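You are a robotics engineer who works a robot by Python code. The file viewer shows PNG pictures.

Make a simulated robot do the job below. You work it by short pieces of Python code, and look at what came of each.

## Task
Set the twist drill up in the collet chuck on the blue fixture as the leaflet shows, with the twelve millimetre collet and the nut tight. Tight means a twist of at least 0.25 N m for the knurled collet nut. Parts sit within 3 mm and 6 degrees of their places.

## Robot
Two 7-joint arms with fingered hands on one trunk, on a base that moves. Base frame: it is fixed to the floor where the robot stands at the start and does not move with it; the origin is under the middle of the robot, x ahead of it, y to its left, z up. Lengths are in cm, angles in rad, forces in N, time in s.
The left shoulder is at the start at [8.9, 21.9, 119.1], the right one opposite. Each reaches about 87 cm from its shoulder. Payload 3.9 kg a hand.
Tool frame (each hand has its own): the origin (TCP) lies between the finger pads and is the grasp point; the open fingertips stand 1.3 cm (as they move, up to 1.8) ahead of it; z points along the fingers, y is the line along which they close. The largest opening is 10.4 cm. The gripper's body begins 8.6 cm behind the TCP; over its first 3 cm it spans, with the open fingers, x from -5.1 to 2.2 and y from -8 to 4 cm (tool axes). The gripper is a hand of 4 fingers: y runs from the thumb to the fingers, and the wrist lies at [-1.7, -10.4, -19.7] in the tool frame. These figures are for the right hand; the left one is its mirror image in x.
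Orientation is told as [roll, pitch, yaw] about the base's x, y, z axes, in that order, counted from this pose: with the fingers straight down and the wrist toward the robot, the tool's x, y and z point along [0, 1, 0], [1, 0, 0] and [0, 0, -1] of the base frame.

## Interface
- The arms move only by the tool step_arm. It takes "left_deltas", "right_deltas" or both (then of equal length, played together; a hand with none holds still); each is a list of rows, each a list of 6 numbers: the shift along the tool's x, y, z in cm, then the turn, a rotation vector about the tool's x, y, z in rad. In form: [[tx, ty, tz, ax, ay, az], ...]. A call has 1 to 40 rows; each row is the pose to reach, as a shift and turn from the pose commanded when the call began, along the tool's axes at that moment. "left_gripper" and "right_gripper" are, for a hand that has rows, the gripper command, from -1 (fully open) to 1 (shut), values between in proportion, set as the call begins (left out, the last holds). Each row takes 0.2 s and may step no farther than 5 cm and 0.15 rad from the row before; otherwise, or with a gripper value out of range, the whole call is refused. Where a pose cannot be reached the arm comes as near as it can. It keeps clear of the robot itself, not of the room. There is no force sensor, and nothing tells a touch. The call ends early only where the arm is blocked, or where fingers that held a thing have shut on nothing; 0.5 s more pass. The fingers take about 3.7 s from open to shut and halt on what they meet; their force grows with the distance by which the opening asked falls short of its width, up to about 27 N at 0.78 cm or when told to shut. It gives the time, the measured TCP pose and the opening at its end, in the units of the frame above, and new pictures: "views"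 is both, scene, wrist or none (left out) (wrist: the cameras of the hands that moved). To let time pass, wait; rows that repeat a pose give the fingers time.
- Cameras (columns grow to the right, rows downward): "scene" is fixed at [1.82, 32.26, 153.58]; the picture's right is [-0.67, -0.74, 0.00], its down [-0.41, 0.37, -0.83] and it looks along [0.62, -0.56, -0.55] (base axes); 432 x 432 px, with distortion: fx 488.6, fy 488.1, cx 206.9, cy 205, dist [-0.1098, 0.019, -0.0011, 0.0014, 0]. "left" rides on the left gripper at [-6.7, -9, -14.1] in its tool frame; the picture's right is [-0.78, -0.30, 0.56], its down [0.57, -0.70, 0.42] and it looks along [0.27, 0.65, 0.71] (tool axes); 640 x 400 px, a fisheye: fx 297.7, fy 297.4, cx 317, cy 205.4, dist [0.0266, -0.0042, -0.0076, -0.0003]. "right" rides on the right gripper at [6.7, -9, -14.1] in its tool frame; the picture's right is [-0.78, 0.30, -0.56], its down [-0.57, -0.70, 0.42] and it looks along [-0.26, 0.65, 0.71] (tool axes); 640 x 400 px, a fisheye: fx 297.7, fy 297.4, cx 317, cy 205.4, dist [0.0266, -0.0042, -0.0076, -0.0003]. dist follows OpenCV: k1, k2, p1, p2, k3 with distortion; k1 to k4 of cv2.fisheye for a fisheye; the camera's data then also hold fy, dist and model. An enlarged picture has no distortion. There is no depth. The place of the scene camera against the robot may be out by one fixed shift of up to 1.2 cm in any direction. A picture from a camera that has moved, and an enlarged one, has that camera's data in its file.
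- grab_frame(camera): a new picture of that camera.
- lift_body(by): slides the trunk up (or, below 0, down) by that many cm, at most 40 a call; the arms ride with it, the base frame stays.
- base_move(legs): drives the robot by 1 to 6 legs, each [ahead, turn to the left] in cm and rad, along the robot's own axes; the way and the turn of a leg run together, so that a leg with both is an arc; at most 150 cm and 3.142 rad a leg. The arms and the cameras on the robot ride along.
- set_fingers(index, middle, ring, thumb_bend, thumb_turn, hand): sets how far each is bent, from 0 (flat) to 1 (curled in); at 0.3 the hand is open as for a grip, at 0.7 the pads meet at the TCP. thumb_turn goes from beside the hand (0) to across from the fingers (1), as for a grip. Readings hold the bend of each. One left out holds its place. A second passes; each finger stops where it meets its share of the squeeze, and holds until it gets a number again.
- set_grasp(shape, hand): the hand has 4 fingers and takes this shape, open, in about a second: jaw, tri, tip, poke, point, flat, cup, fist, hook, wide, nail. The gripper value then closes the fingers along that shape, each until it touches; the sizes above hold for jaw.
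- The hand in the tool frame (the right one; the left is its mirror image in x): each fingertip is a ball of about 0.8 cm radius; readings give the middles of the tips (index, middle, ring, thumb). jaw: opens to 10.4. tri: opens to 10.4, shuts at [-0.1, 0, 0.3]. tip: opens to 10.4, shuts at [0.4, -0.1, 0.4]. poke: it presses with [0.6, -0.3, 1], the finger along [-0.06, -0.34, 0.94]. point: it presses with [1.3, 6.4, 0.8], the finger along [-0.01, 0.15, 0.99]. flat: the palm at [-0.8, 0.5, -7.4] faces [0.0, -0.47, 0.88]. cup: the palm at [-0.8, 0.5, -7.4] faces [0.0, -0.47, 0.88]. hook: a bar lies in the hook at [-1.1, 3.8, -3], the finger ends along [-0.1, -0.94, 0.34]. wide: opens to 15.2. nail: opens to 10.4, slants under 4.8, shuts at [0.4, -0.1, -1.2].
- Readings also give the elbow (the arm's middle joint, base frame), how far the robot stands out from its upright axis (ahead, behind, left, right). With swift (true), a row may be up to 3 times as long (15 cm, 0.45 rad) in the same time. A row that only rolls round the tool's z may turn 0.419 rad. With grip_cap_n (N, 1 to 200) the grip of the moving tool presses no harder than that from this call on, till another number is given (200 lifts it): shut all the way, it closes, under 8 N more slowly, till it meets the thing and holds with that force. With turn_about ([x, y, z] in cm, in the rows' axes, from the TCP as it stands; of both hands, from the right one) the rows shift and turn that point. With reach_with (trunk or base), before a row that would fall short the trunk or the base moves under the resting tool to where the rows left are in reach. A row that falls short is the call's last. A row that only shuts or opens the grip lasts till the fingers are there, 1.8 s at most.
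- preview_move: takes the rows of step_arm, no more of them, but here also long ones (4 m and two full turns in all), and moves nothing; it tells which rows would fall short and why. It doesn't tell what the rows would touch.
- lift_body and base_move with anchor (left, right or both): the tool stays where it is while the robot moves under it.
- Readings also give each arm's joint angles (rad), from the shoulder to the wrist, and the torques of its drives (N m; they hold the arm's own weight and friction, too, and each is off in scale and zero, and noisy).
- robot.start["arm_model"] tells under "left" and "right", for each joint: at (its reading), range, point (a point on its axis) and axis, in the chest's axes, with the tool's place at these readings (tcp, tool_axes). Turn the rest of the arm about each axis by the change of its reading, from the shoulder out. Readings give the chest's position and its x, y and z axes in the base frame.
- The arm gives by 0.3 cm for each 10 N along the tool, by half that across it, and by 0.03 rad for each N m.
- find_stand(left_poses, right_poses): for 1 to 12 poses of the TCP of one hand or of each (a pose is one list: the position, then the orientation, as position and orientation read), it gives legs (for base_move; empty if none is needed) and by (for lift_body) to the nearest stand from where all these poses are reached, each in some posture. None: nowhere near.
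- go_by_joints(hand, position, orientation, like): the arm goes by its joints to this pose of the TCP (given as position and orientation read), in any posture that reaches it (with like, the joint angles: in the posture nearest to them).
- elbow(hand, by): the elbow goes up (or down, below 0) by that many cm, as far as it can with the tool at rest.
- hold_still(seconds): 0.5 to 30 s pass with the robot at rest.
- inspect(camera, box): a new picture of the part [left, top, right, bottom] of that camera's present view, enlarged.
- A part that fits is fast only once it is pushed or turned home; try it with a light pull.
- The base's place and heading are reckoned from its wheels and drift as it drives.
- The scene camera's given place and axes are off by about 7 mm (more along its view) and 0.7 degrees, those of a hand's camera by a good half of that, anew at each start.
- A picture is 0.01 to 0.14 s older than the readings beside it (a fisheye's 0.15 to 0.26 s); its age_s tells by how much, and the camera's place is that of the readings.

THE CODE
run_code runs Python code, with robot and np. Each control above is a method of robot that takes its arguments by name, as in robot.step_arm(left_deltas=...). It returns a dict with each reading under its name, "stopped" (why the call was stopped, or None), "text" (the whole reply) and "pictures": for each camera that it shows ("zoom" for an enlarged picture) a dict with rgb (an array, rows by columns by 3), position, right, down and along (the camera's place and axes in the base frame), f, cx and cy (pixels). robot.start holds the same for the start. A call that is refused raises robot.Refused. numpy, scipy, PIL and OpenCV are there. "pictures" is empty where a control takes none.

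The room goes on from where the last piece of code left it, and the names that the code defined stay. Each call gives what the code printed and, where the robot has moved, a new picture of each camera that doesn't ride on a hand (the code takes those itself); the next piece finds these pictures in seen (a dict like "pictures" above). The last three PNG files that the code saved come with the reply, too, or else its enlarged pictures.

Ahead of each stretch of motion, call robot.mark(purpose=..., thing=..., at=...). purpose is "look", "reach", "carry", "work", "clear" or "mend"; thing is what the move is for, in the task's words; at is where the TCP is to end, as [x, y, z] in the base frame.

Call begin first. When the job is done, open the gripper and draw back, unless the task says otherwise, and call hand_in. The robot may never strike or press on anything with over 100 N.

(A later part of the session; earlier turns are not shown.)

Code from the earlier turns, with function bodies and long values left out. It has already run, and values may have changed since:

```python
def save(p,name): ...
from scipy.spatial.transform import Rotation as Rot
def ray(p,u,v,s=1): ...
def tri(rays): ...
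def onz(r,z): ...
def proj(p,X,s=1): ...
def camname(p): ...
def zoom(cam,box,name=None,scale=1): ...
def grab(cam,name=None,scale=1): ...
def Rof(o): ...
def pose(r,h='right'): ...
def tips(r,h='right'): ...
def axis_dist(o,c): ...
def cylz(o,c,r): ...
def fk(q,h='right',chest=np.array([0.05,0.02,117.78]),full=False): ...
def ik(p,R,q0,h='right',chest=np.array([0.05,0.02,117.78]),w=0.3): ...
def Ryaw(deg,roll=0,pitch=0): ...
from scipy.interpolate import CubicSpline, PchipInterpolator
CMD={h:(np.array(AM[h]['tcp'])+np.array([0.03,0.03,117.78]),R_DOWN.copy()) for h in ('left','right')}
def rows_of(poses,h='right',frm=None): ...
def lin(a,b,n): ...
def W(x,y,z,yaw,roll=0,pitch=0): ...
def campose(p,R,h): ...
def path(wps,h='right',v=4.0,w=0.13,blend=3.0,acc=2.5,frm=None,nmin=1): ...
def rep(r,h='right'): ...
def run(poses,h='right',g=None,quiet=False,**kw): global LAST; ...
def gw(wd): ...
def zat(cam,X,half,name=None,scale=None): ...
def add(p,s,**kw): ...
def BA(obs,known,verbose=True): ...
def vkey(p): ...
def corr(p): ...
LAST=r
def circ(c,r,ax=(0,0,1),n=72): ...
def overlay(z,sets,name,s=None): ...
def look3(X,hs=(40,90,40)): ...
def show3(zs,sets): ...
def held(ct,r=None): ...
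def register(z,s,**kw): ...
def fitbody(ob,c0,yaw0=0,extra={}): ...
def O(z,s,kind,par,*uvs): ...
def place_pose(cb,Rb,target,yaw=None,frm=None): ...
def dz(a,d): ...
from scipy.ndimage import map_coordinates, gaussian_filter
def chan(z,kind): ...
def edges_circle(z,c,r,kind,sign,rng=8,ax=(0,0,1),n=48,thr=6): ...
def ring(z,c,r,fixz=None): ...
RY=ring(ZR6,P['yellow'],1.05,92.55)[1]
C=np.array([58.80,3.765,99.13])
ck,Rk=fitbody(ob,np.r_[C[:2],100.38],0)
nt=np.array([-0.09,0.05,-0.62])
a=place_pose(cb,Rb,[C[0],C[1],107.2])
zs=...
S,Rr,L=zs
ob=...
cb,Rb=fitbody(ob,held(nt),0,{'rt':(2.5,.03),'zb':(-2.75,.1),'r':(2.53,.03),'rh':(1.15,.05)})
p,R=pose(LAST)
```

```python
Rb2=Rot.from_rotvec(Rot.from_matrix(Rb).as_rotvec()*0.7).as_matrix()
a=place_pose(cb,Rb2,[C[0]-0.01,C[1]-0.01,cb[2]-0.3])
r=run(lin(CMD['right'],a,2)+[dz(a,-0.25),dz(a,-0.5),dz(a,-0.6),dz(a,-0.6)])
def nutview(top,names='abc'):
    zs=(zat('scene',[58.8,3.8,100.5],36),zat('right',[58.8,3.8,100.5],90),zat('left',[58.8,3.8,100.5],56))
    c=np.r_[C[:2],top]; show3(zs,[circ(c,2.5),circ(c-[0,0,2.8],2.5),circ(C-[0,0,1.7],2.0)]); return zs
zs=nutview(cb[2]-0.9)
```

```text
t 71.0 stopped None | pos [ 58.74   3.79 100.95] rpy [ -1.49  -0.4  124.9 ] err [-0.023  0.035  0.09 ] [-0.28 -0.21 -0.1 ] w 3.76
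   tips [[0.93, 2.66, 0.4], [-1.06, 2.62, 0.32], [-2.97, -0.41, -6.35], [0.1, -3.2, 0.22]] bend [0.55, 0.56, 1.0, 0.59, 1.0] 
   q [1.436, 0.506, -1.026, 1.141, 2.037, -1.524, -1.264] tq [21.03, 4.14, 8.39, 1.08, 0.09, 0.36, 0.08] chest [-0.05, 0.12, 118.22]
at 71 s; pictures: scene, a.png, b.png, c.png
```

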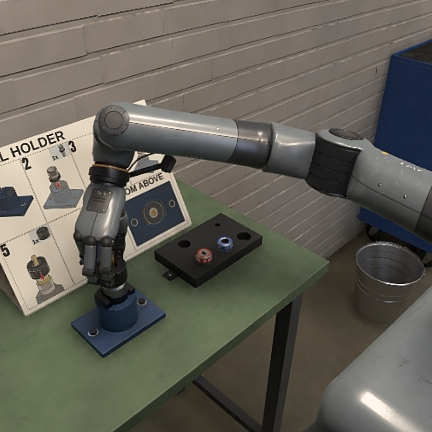

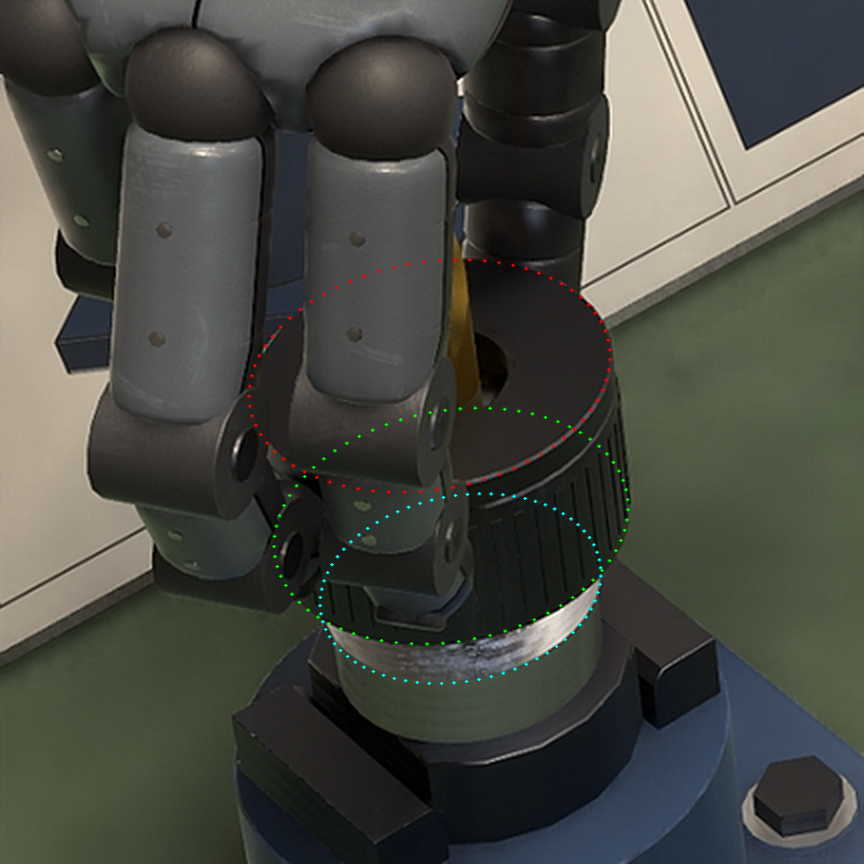

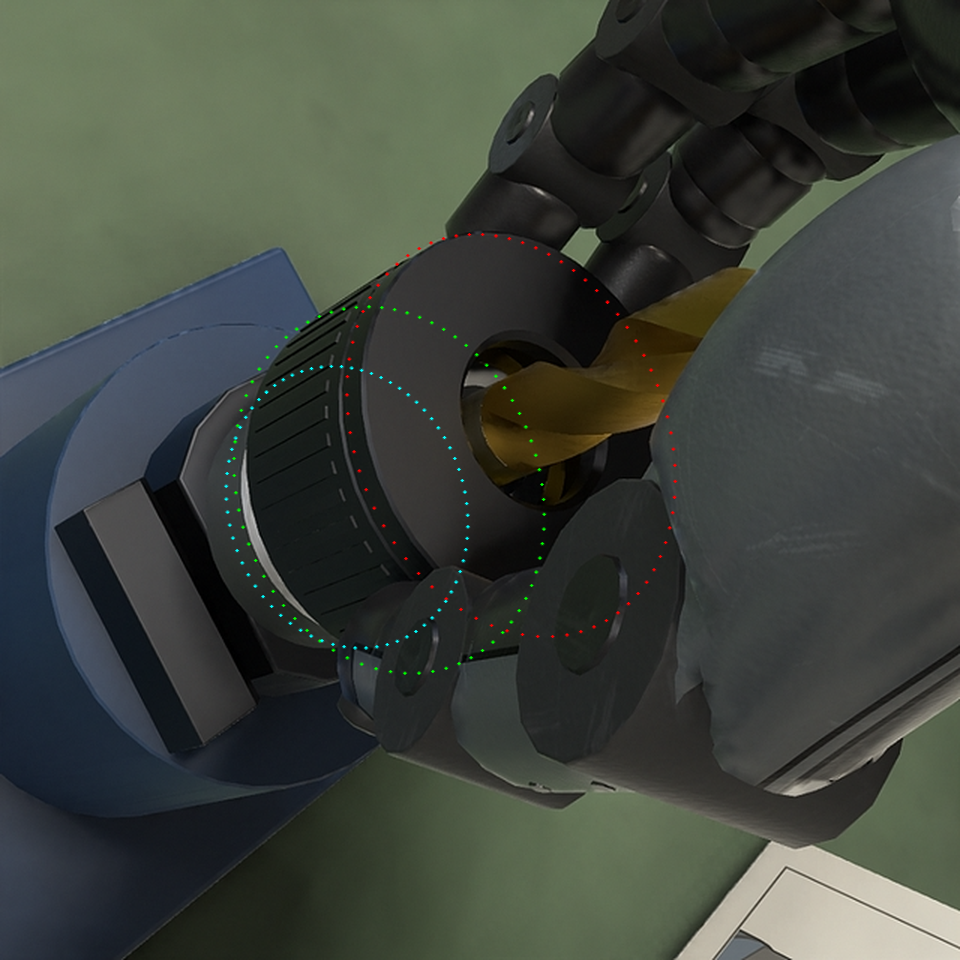

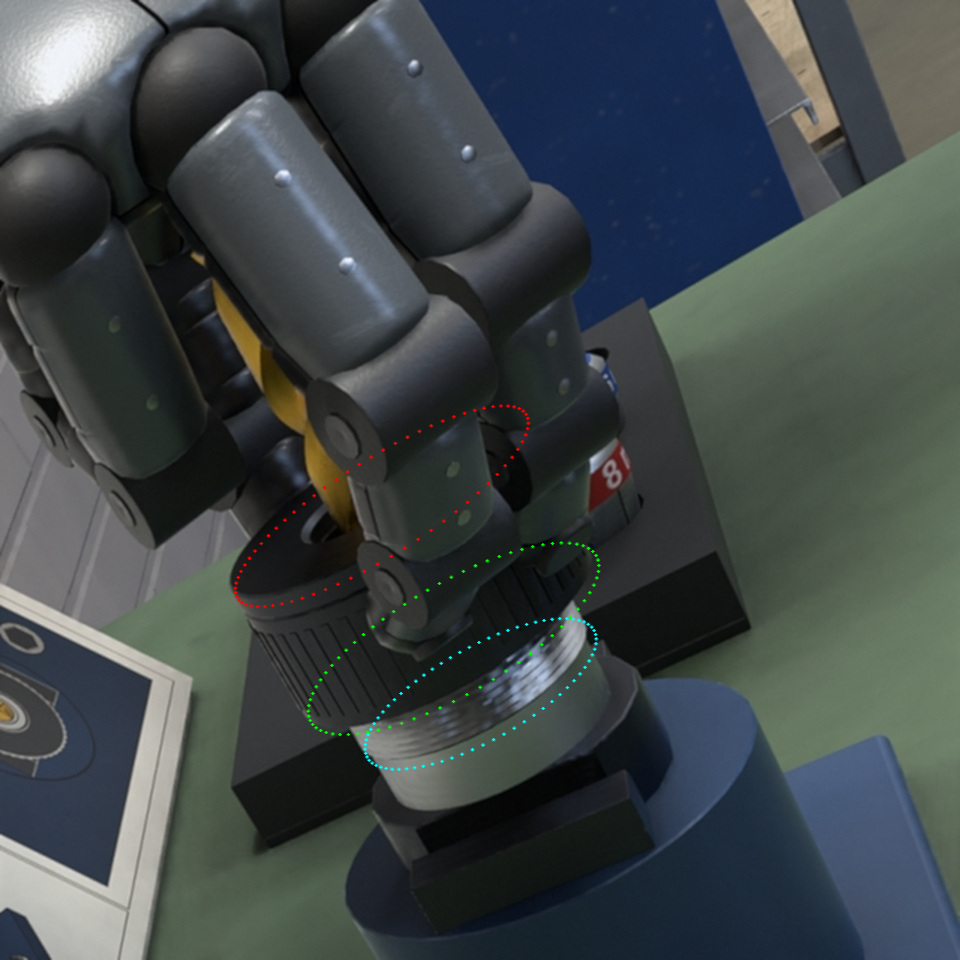

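```python
a=CMD['right']
r=run([dz(a,-0.22),dz(a,-0.42),dz(a,-0.42)])
zs=nutview(101.1)
```

```text
t 71.8 stopped None | pos [ 58.59   3.73 100.83] rpy [ -1.83  -0.52 124.85] err [-0.173 -0.025  0.39 ] [ 0.01 -0.42 -0.16] w 3.79
   tips [[0.93, 2.66, 0.4], [-1.06, 2.62, 0.32], [-2.97, -0.41, -6.35], [0.04, -3.14, 0.24]] bend [0.56, 0.56, 1.0, 0.59, 1.0] 
   q [1.433, 0.508, -1.026, 1.147, 2.035, -1.52, -1.264] tq [17.25, 3.52, 6.08, 0.84, -0.3, 0.24, 0.04] chest [-0.15, 0.01, 118.05]
at 72 s; pictures: scene, a.png, b.png, c.png
```

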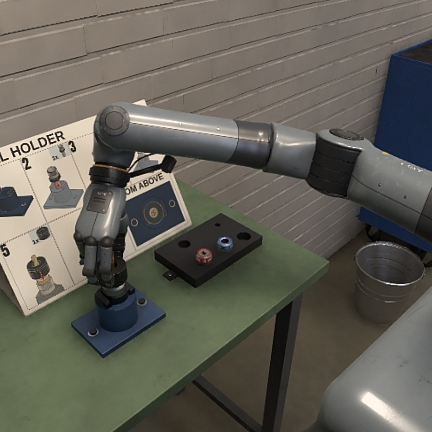

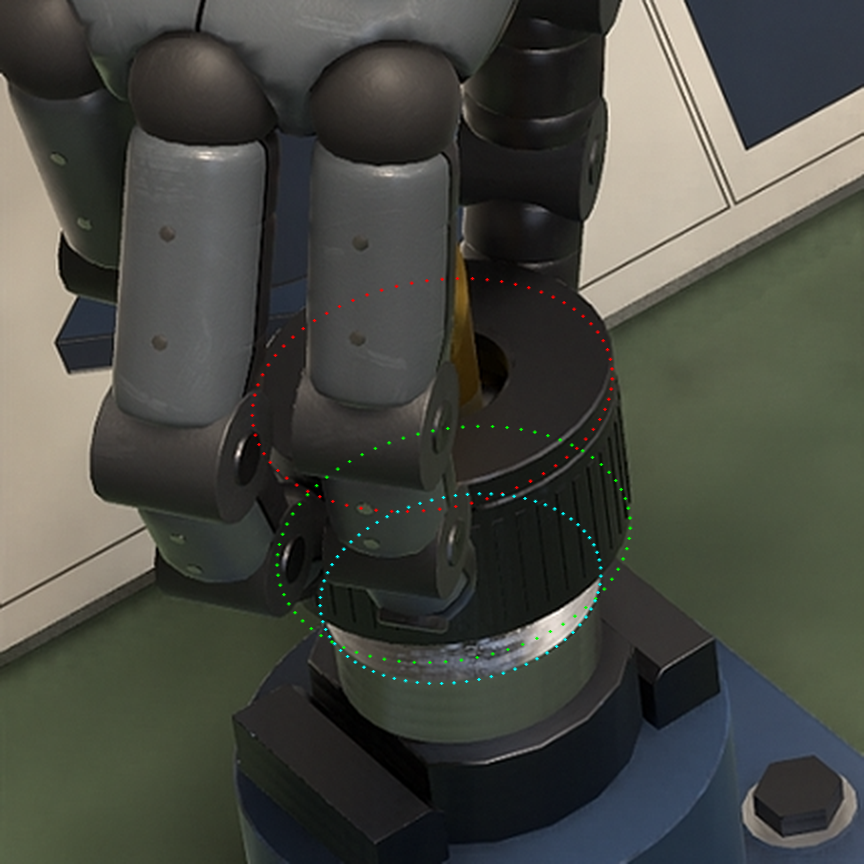

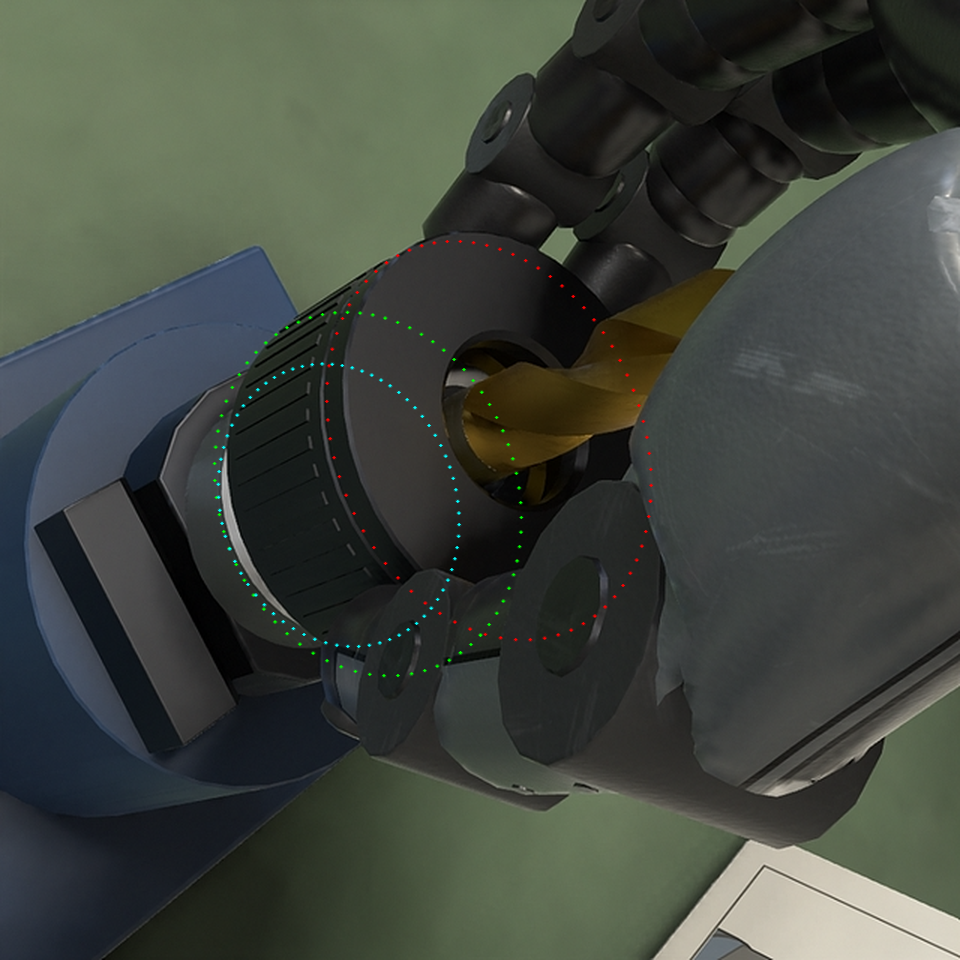

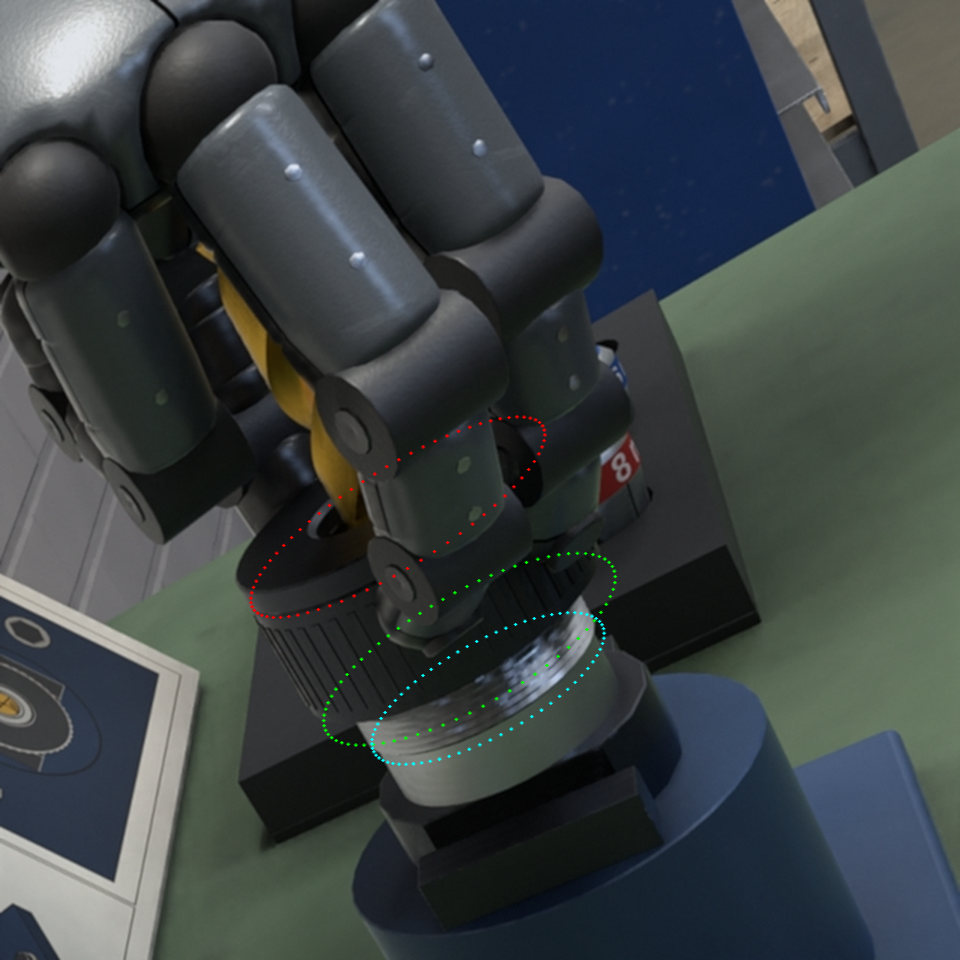

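```python
def Rz(deg): return Rot.from_euler('z',np.radians(deg)).as_matrix()
p0,R0_=CMD['right']; nt=np.array([-0.06,0.04,0.4]); ax0=p0+R0_@nt; print(ax0)
OFF={125:(0,0),55:(0.24,-0.07),30:(0.25,-0.1),-30:(0.25,-0.12)}
def off(y):
    ks=sorted(OFF); return np.array([np.interp(y,ks,[OFF[k][i] for k in ks]) for i in (0,1)]+[0])
def ease(total,step,acc=2.5):
    n=int(np.ceil(abs(total)/step))
    while True:
        t=np.arange(n)+0.5; sp=np.minimum(1,np.minimum(t,n-t)/acc)
        if sp.sum()*step>=abs(total): return np.cumsum(sp)/sp.sum()
        n+=1
def st1(y):
    R=Rz(y-125)@R0_; return (ax0+off(y)+[0,0,-0.06*(125-y)/150]-R@nt,R)
ZN0=zat('left',[58.8,3.8,99.5],45); ZN0s=zat('scene',[58.8,3.8,100.5],36)
robot.mark(purpose='work',thing='knurled collet nut',at=ax0.tolist())
ps=[st1(125-105*t) for t in ease(105,8.2)]; print(len(ps))
r=run(ps)
zs=nutview(101.43)
```

```text
[ 58.795   3.833 100.043]
16
t 75.3 stopped None | pos [ 58.8    3.57 100.79] rpy [-1.15 -0.92 20.23] err [-0.178 -0.21   0.392] [ 0.37 -0.04  0.23] w 3.84
   tips [[0.93, 2.66, 0.4], [-1.06, 2.62, 0.32], [-2.97, -0.41, -6.35], [0.04, -3.14, 0.24]] bend [0.56, 0.56, 1.0, 0.59, 1.0] 
   q [1.511, 0.824, -1.417, 1.925, 0.983, -1.14, 1.229] tq [15.43, 1.7, 7.55, -1.24, -0.85, 0.61, 0.15] chest [-0.03, -0.08, 117.83]
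at 75 s; pictures: scene, a.png, b.png, c.png
```

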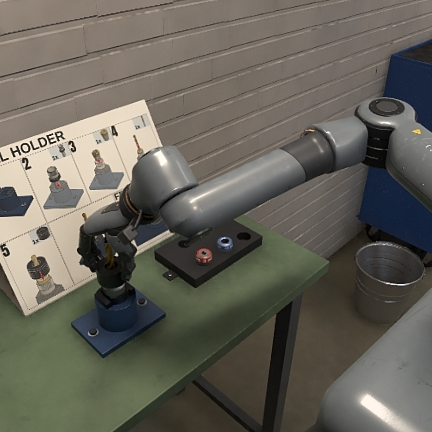

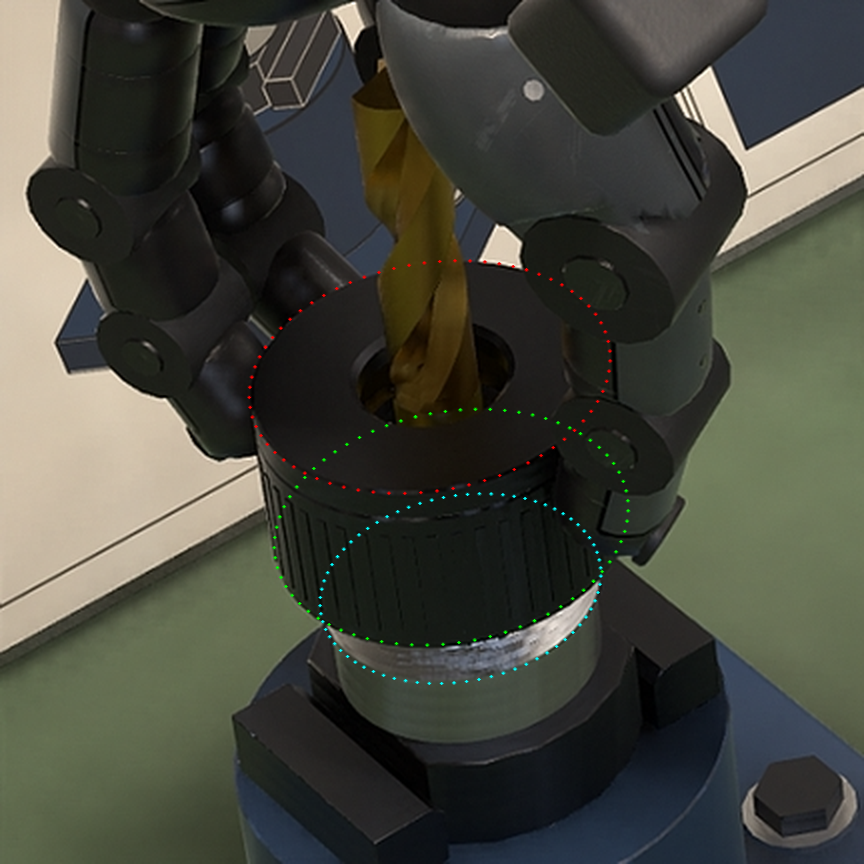

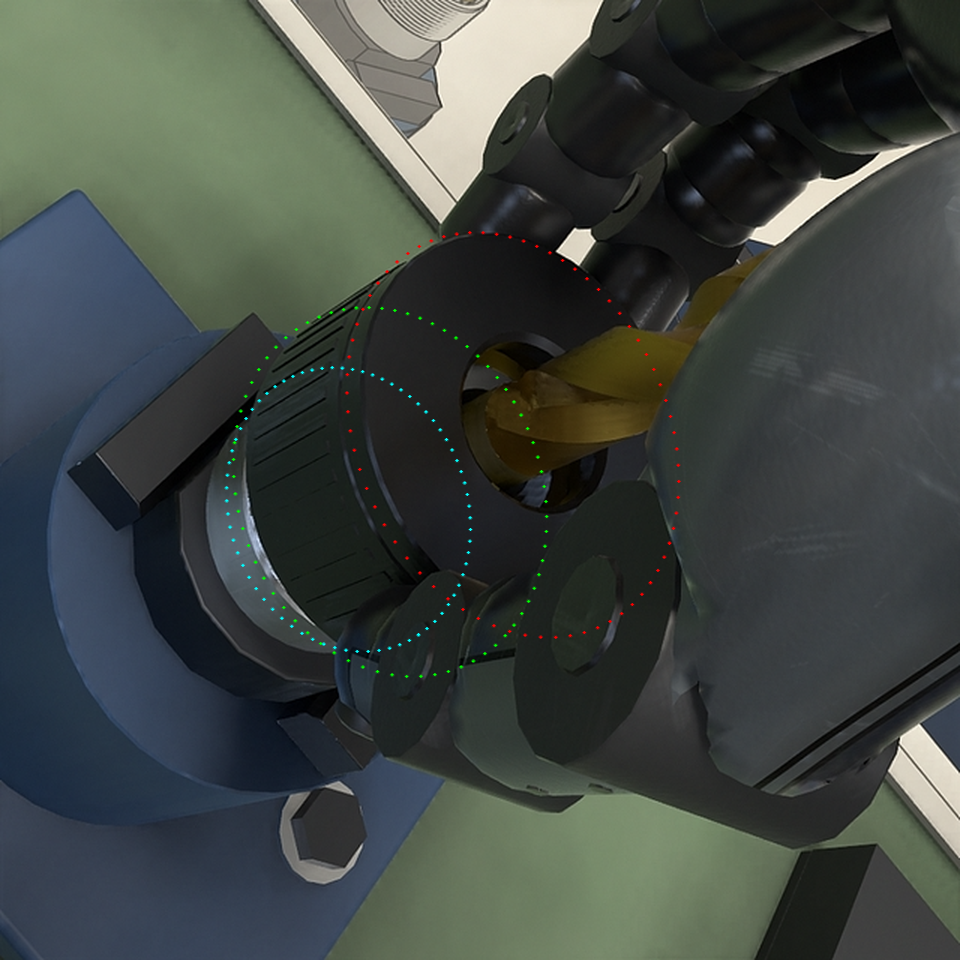

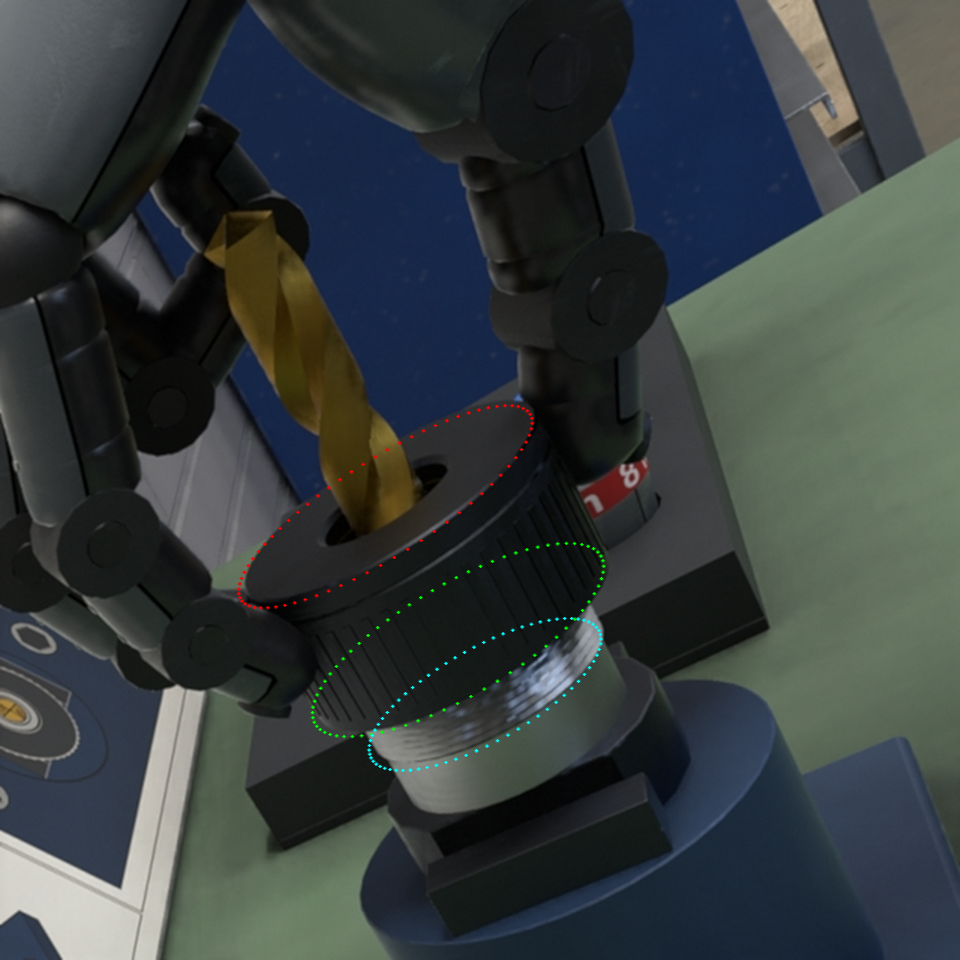

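```python
def nutz(z):
    zc=corr(z); g=chan(z,'g'); a0=np.arctan2(*(zc['position']-C)[[1,0]]); out=[]
    def scan(r,a,z0,z1,sign):
        zz=np.arange(z0,z1,-0.004); uv=proj(zc,np.c_[np.full_like(zz,C[0]+r*np.cos(a)),np.full_like(zz,C[1]+r*np.sin(a)),zz])
        v=map_coordinates(g,[uv[:,1],uv[:,0]],order=3,prefilter=False)
        d=np.gradient(np.log(v+25))*sign; return zz[d.argmax()]
    nb=[scan(2.5,a0+da,98.95,97.6,1) for da in np.radians(np.linspace(-30,30,31))]
    fl=[scan(1.9,a0+da,96.5,95.7,-1) for da in np.radians(np.r_[np.linspace(-58,-36,12)])] if z['cam']=='left' else [96.11]
    return round(float(np.median(nb)-np.median(fl)+96.11),3),round(float(np.std(nb)),3),round(float(np.std(fl)),3)
def meas(): return nutz(zat('left',[58.8,3.8,99.5],45)),nutz(zat('scene',[58.8,3.8,100.5],36))
print('before',nutz(ZN0),nutz(ZN0s)); print('now',meas())
for lo,hi in ((-40,140),(-50,150),(-60,155)):
    ys=list(np.arange(12,lo-1,-8))+[lo]; ys+=list(np.linspace(lo,hi,22))
    print(lo,hi,robot.preview_move(right_deltas=rows_of([st1(y) for y in ys]))['text'].split('\n')[0])
```

```text
before (98.54, 0.337, 0.068) (98.622, 0.032, 0.0)
now ((98.424, 0.346, 0.142), (98.586, 0.01, 0.0))
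-40 140 every row is in reach
-50 150 every row is in reach
-60 155 every row is in reach
at 75 s; pictures: scene, 290_zoom.png, 292_zoom.png
```

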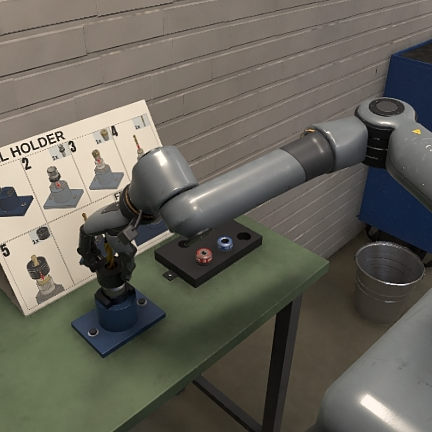

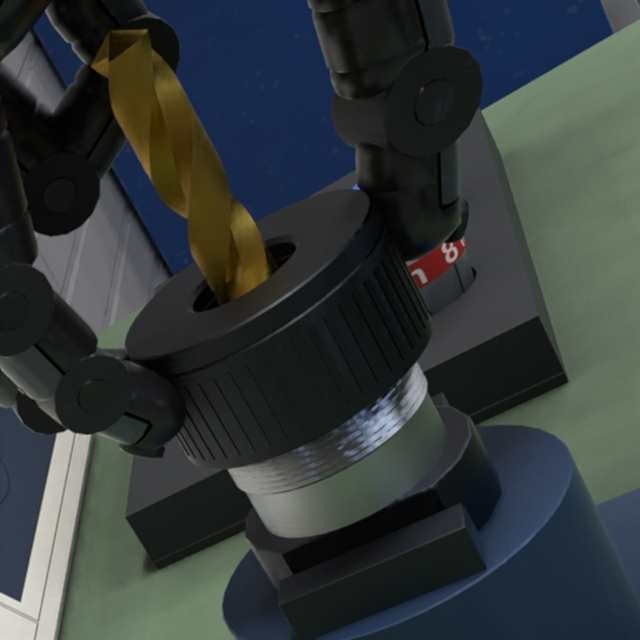

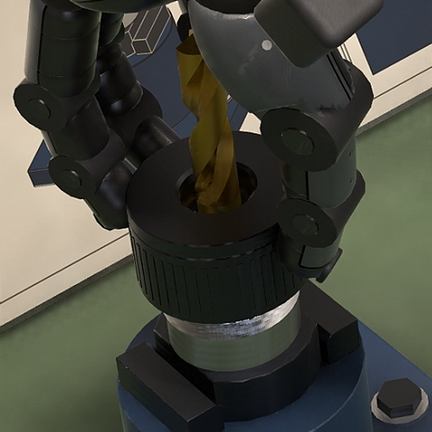

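```python
def nutz(z):
    zc=corr(z); g=chan(z,'g'); a0=np.arctan2(*(zc['position']-C)[[1,0]])
    def scan(r,a,z0,z1,sign):
        zz=np.arange(z0,z1,-0.004); uv=proj(zc,np.c_[np.full_like(zz,C[0]+r*np.cos(a)),np.full_like(zz,C[1]+r*np.sin(a)),zz])
        v=map_coordinates(g,[uv[:,1],uv[:,0]],order=3,prefilter=False)
        d=np.gradient(np.log(v+10))*sign; i=np.argmax(d>0.5*d.max())
        while i<len(d)-1 and d[i+1]>d[i]: i+=1
        return zz[i]
    if z['cam']=='left':
        da=np.radians(np.linspace(-32,-15,18)); nb=[scan(2.5,a0+d,99.0,97.6,1) for d in da]; fl=[scan(1.9,a0+np.arcsin(np.sin(d)*2.5/1.9),96.6,95.7,-1) for d in da]
    else:
        nb=[scan(2.5,a0+d,98.95,97.6,1) for d in np.radians(np.linspace(-30,30,31))]; fl=[96.11]
    return round(float(np.median(nb)-np.median(fl)+96.11),3),round(float(np.std(nb)),3),round(float(np.std(fl)),3)
def meas():
    global ZM
    ZM=(zat('left',[58.8,3.8,99.5],45,'a.png',1),zat('scene',[58.8,3.8,100.5],36,'b.png',1.5),zat('right',[58.8,3.8,100.5],90,'c.png',1))
    return nutz(ZM[0]),nutz(ZM[1])
print('before',nutz(ZN0),'now',meas())
OFF={125:(0,0),55:(0.24,-0.07),20:(0.25,-0.105),0:(0.2,-0.22),-45:(0.12,-0.28)}
r=run([st1(20-65*t) for t in ease(65,8.2)])
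TURN=170
print(meas())
```

```text
before (98.546, 0.005, 0.006) now ((98.488, 0.011, 0.021), (98.59, 0.01, 0.0))
t 77.7 stopped None | pos [ 58.9    3.55 100.89] rpy [ -1.09  -0.8  -45.21] err [-0.032 -0.084  0.518] [ 0.24 -0.32 -0.21] w 3.84
   tips [[0.93, 2.66, 0.4], [-1.06, 2.62, 0.32], [-2.97, -0.41, -6.35], [0.04, -3.14, 0.24]] bend [0.56, 0.56, 1.0, 0.58, 1.0] 
   q [1.674, 0.468, -1.484, 1.602, 1.208, -1.796, 2.215] tq [15.15, 2.79, 7.09, -1.55, -1.0, 0.52, 0.14] chest [-0.04, -0.08, 117.83]
((98.462, 0.011, 0.015), (98.554, 0.099, 0.0))
at 78 s; pictures: scene, a.png, b.png, c.png
```

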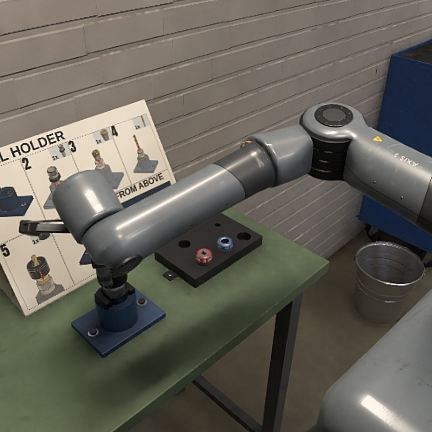

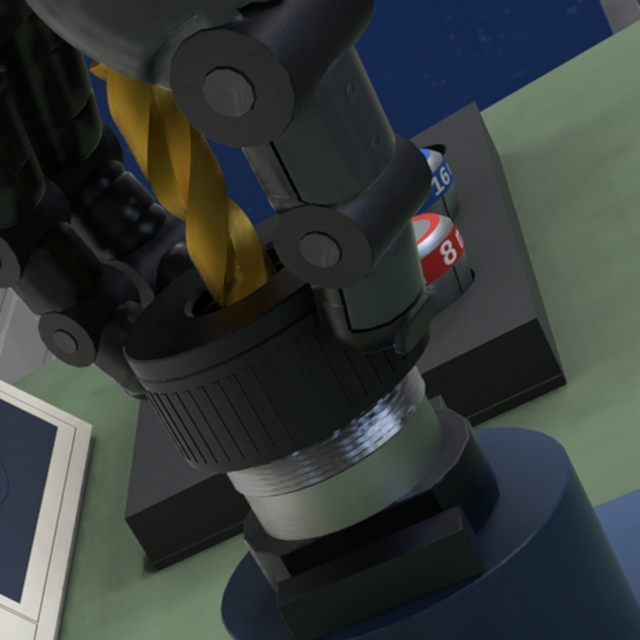

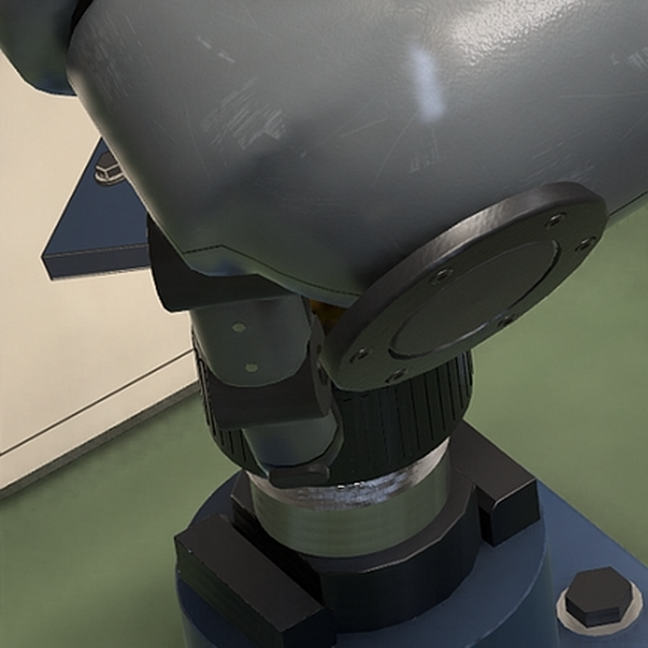

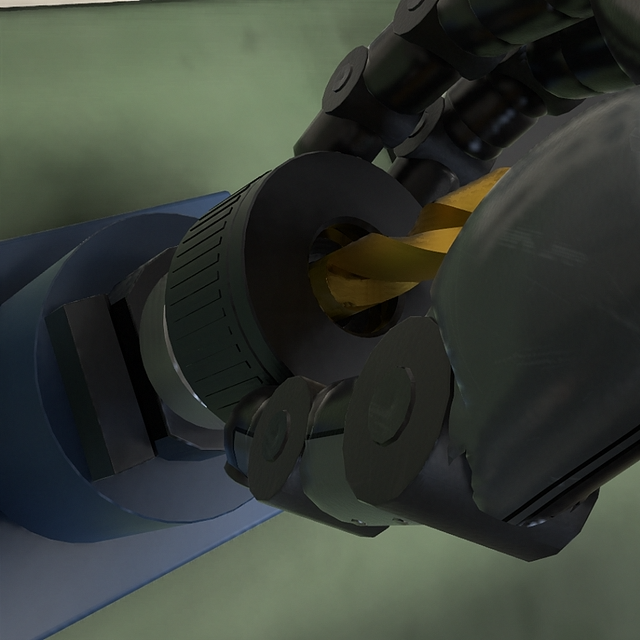

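```python
AX={145:(58.73,3.82),125:(58.78,3.81),55:(59.0,3.75),20:(59.0,3.66),0:(58.98,3.61),-45:(58.9,3.55)}
def sp(y,z):
    ks=sorted(AX); R=Ryaw(y); c=np.array([float(PchipInterpolator(ks,[AX[k][i] for k in ks])(y)) for i in (0,1)]+[z])
    return (c-R@[-0.06,0.04,0],R)
def top(): return 101.43-0.15*TURN/360
def back(y0,y1=145):
    cur=CMD['right']; z=top()-0.75; ref=sp(y0,z); dp=cur[0]-ref[0]; dr=Rot.from_matrix(ref[1].T@cur[1]).as_rotvec()
    ps=[cur]
    for t in ease(y1-y0,13,acc=3):
        p,R=sp(y0+(y1-y0)*t,z); k=max(0,1-2*t); ps.append((p+k*dp,R@Rot.from_rotvec(k*dr).as_matrix()))
    return run(ps,g=gw(6.1),swift=True)
r=back(-45)
print(meas())
zs=nutview(top())
```

```text
t 83.4 stopped None | pos [ 58.76   3.66 100.71] rpy [ -0.11  -0.23 145.13] err [ 0.032 -0.088  0.101] [0.23 0.12 0.13] w 6.03
   tips [[1.03, 3.87, 0.44], [-1.14, 3.9, 0.4], [-2.97, -0.69, -5.4], [0.0, -3.92, 0.25]] bend [0.47, 0.46, 0.95, 0.47, 1.0] 
   q [1.548, 0.3, -1.059, 0.782, 2.058, -1.796, -1.651] tq [20.69, 4.98, 5.59, 1.09, 0.02, -0.07, 0.12] chest [0.13, -0.01, 118.13]
((98.494, 0.019, 0.007), (98.622, 0.253, 0.0))
at 83 s; pictures: scene, a.png, b.png, c.png
```

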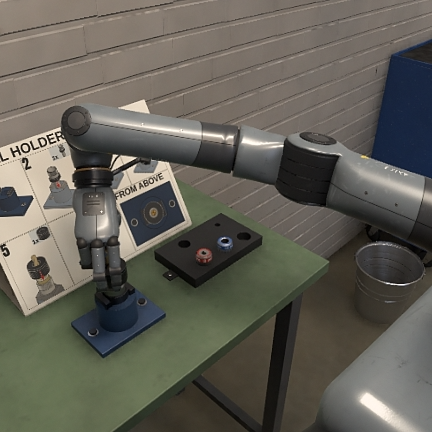

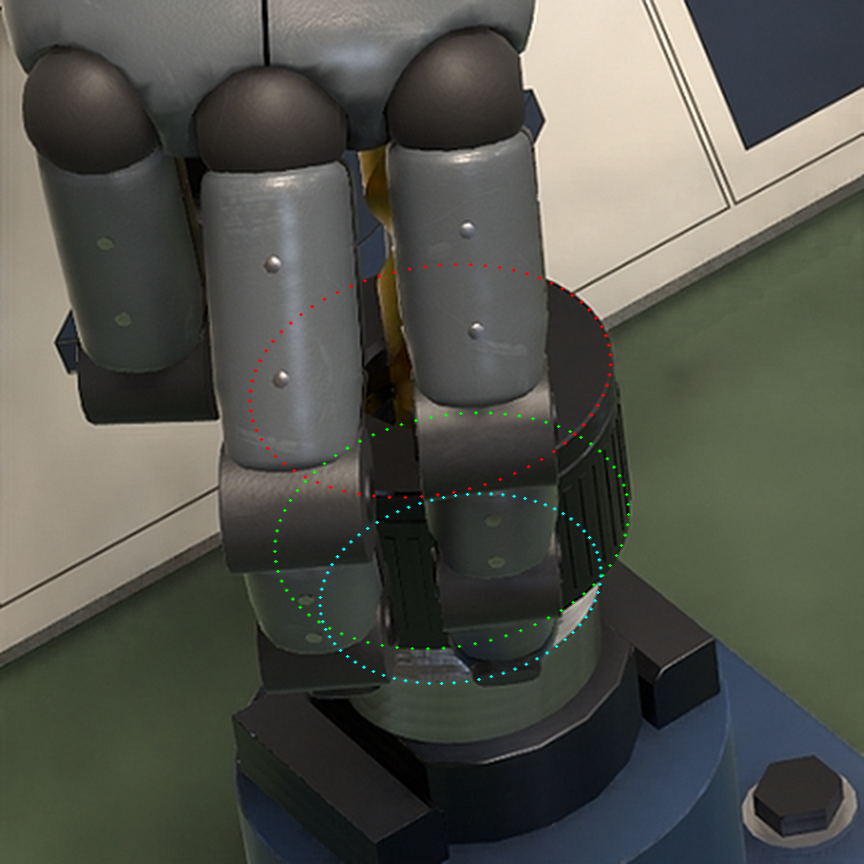

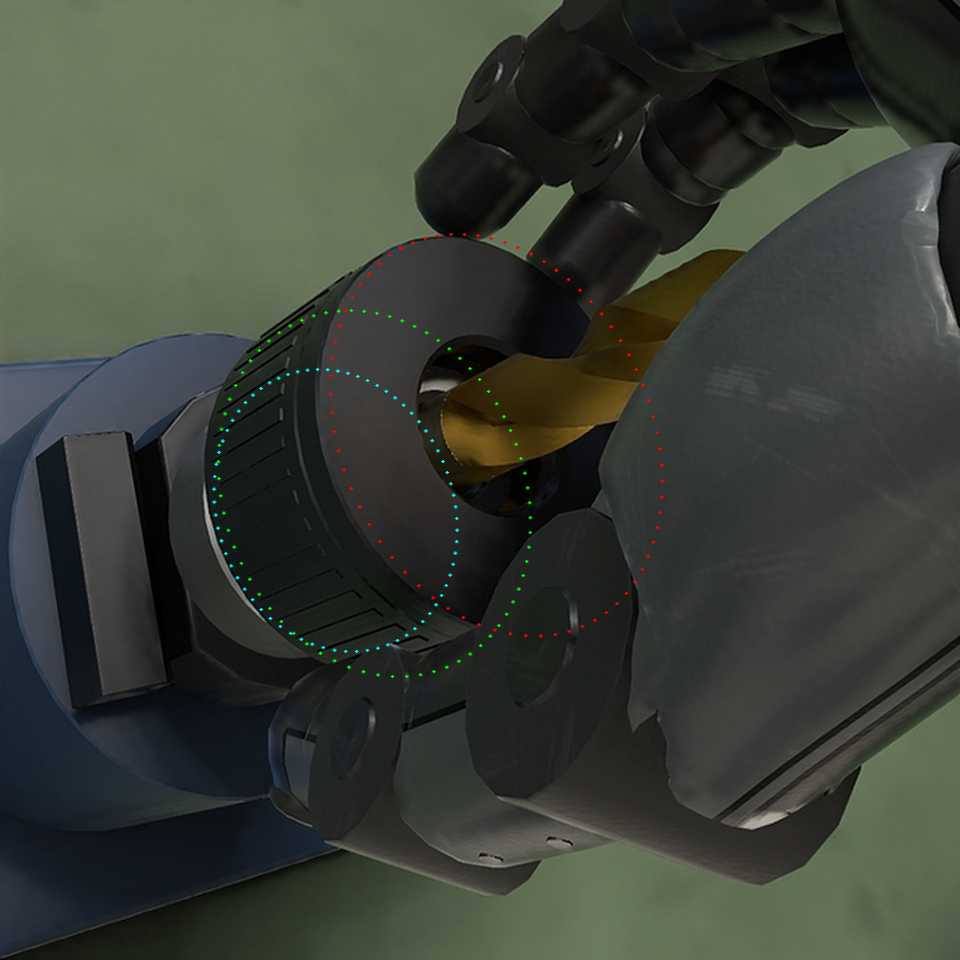

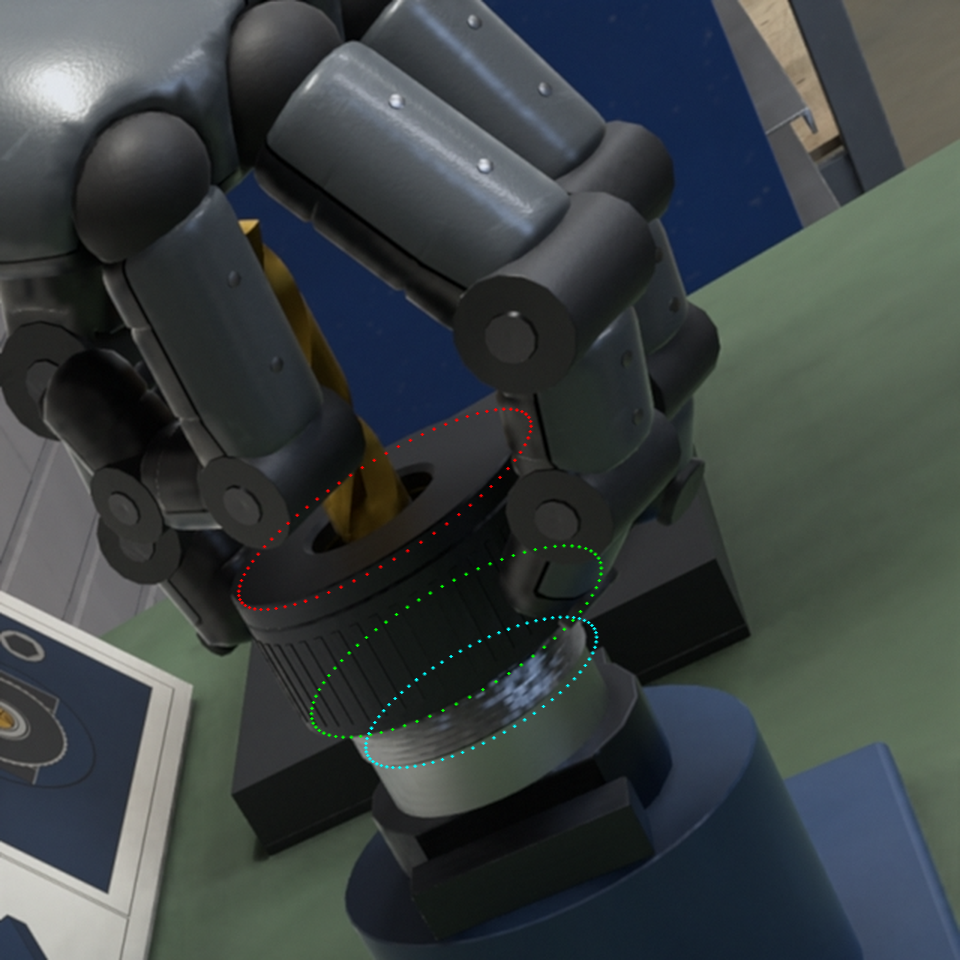

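```python
def stroke(y0=145,y1=-45,cap=20,step=8.2,close=True,press=0.08):
    global TURN
    z0=CMD['right'][0][2]; z1=101.43-0.15*(TURN+y0-y1)/360-0.75-press
    ps=([CMD['right']] if close else [])+[sp(y0+(y1-y0)*t,z0+(z1-z0)*t) for t in ease(y1-y0,step,acc=3)]
    r=run(ps,g=1,grip_cap_n=cap,**({'swift':True} if step>8.5 else {})); TURN+=y0-y1; return r
r=stroke()
print(TURN,meas())
```

```text
t 90.3 stopped None | pos [ 58.88   3.4  100.59] rpy [  0.    -0.23 -44.92] err [-0.034 -0.221  0.14 ] [-0.16 -0.16  0.08] w 3.89
   tips [[0.89, 2.85, 0.45], [-1.13, 2.6, 0.39], [-3.03, -0.41, -6.38], [-0.01, -3.03, 0.3]] bend [0.55, 0.56, 1.0, 0.57, 1.0] 
   q [1.714, 0.494, -1.534, 1.637, 1.243, -1.738, 2.25] tq [17.73, 4.73, 8.2, -3.0, -1.78, -0.43, 0.19] chest [0.01, -0.06, 117.85]
360 ((98.426, 0.007, 0.015), (98.51, 0.138, 0.0))
at 90 s; pictures: scene, a.png, b.png, c.png
```

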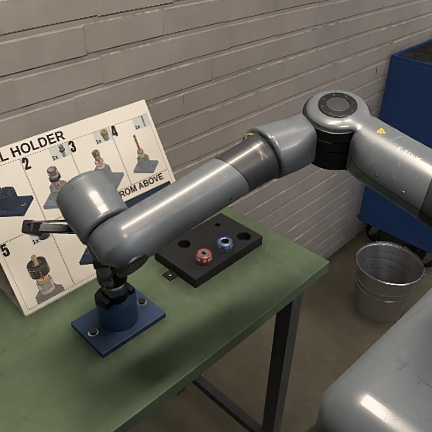

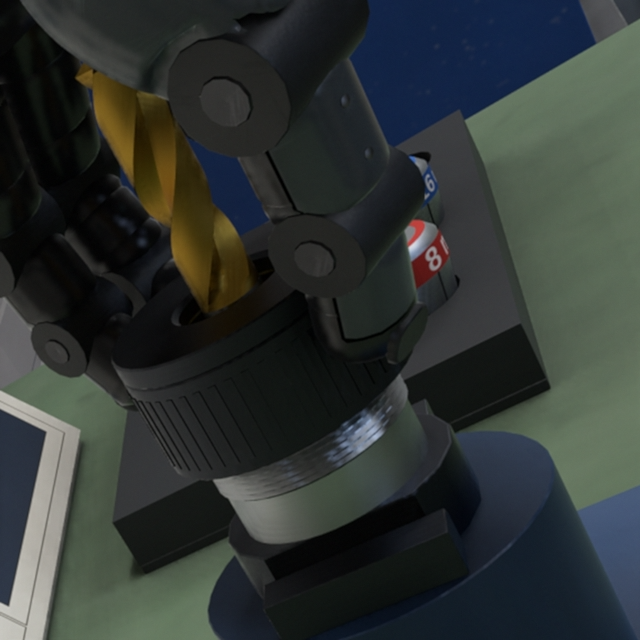

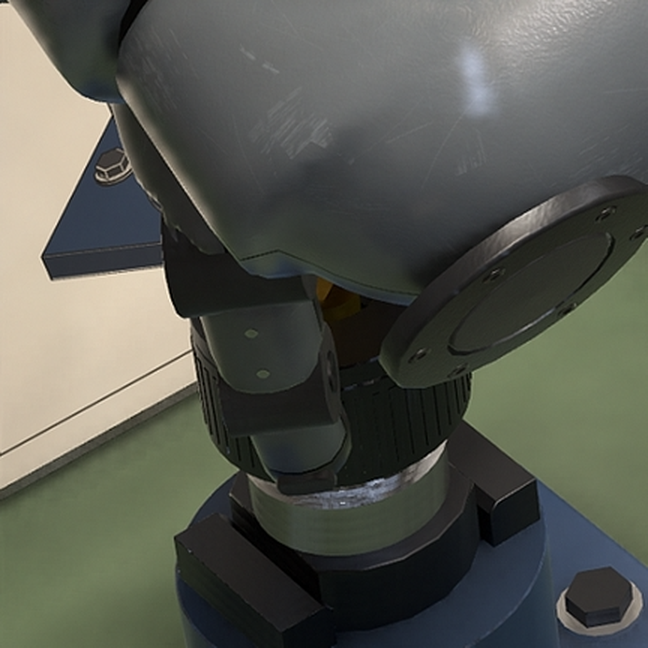

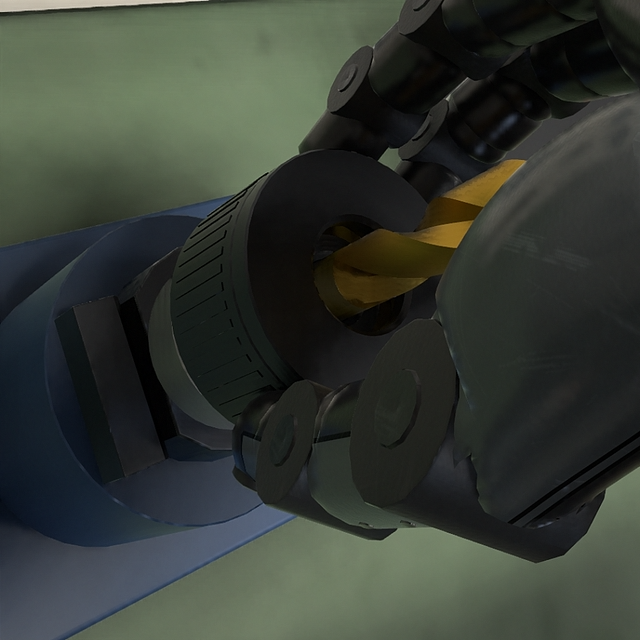

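```python
AX={145:(58.70,3.77),125:(58.77,3.79),55:(59.0,3.75),20:(59.0,3.66),0:(58.98,3.59),-45:(58.9,3.47)}
HIST=[ZM]
r=back(-45); print(meas()); HIST.append(ZM)
r=stroke(); print(TURN,meas()); HIST.append(ZM)
```

```text
t 95.4 stopped None | pos [ 58.73   3.76 100.59] rpy [ -0.11  -0.06 145.07] err [0.032 0.062 0.06 ] [ 0.13 -0.02  0.07] w 6.15
   tips [[0.95, 3.78, 0.42], [-1.01, 3.91, 0.39], [-2.97, -0.61, -5.43], [-0.02, -3.99, 0.3]] bend [0.47, 0.46, 0.95, 0.46, 0.99] 
   q [1.583, 0.312, -1.138, 0.775, 2.135, -1.772, -1.667] tq [21.02, 4.32, 6.04, 0.11, 0.12, -0.29, 0.09] chest [0.05, -0.06, 117.81]
((98.418, 0.002, 0.011), (98.53, 0.284, 0.0))
t 102.3 stopped None | pos [ 59.04   3.61 100.48] rpy [ -0.11   0.   -44.92] err [0.126 0.069 0.109] [-0.08  0.08  0.08] w 3.78
   tips [[0.88, 2.75, 0.37], [-1.11, 2.57, 0.45], [-3.1, -0.52, -6.36], [-0.13, -3.07, 0.3]] bend [0.55, 0.56, 1.0, 0.59, 1.0] 
   q [1.763, 0.494, -1.583, 1.632, 1.297, -1.696, 2.257] tq [16.99, 4.84, 8.36, -3.22, -1.43, -0.41, 0.08] chest [0.11, 0.03, 117.67]
550 ((98.348, 0.015, 0.013), (98.45, 0.185, 0.0))
at 102 s; pictures: scene, a.png, b.png, c.png
```

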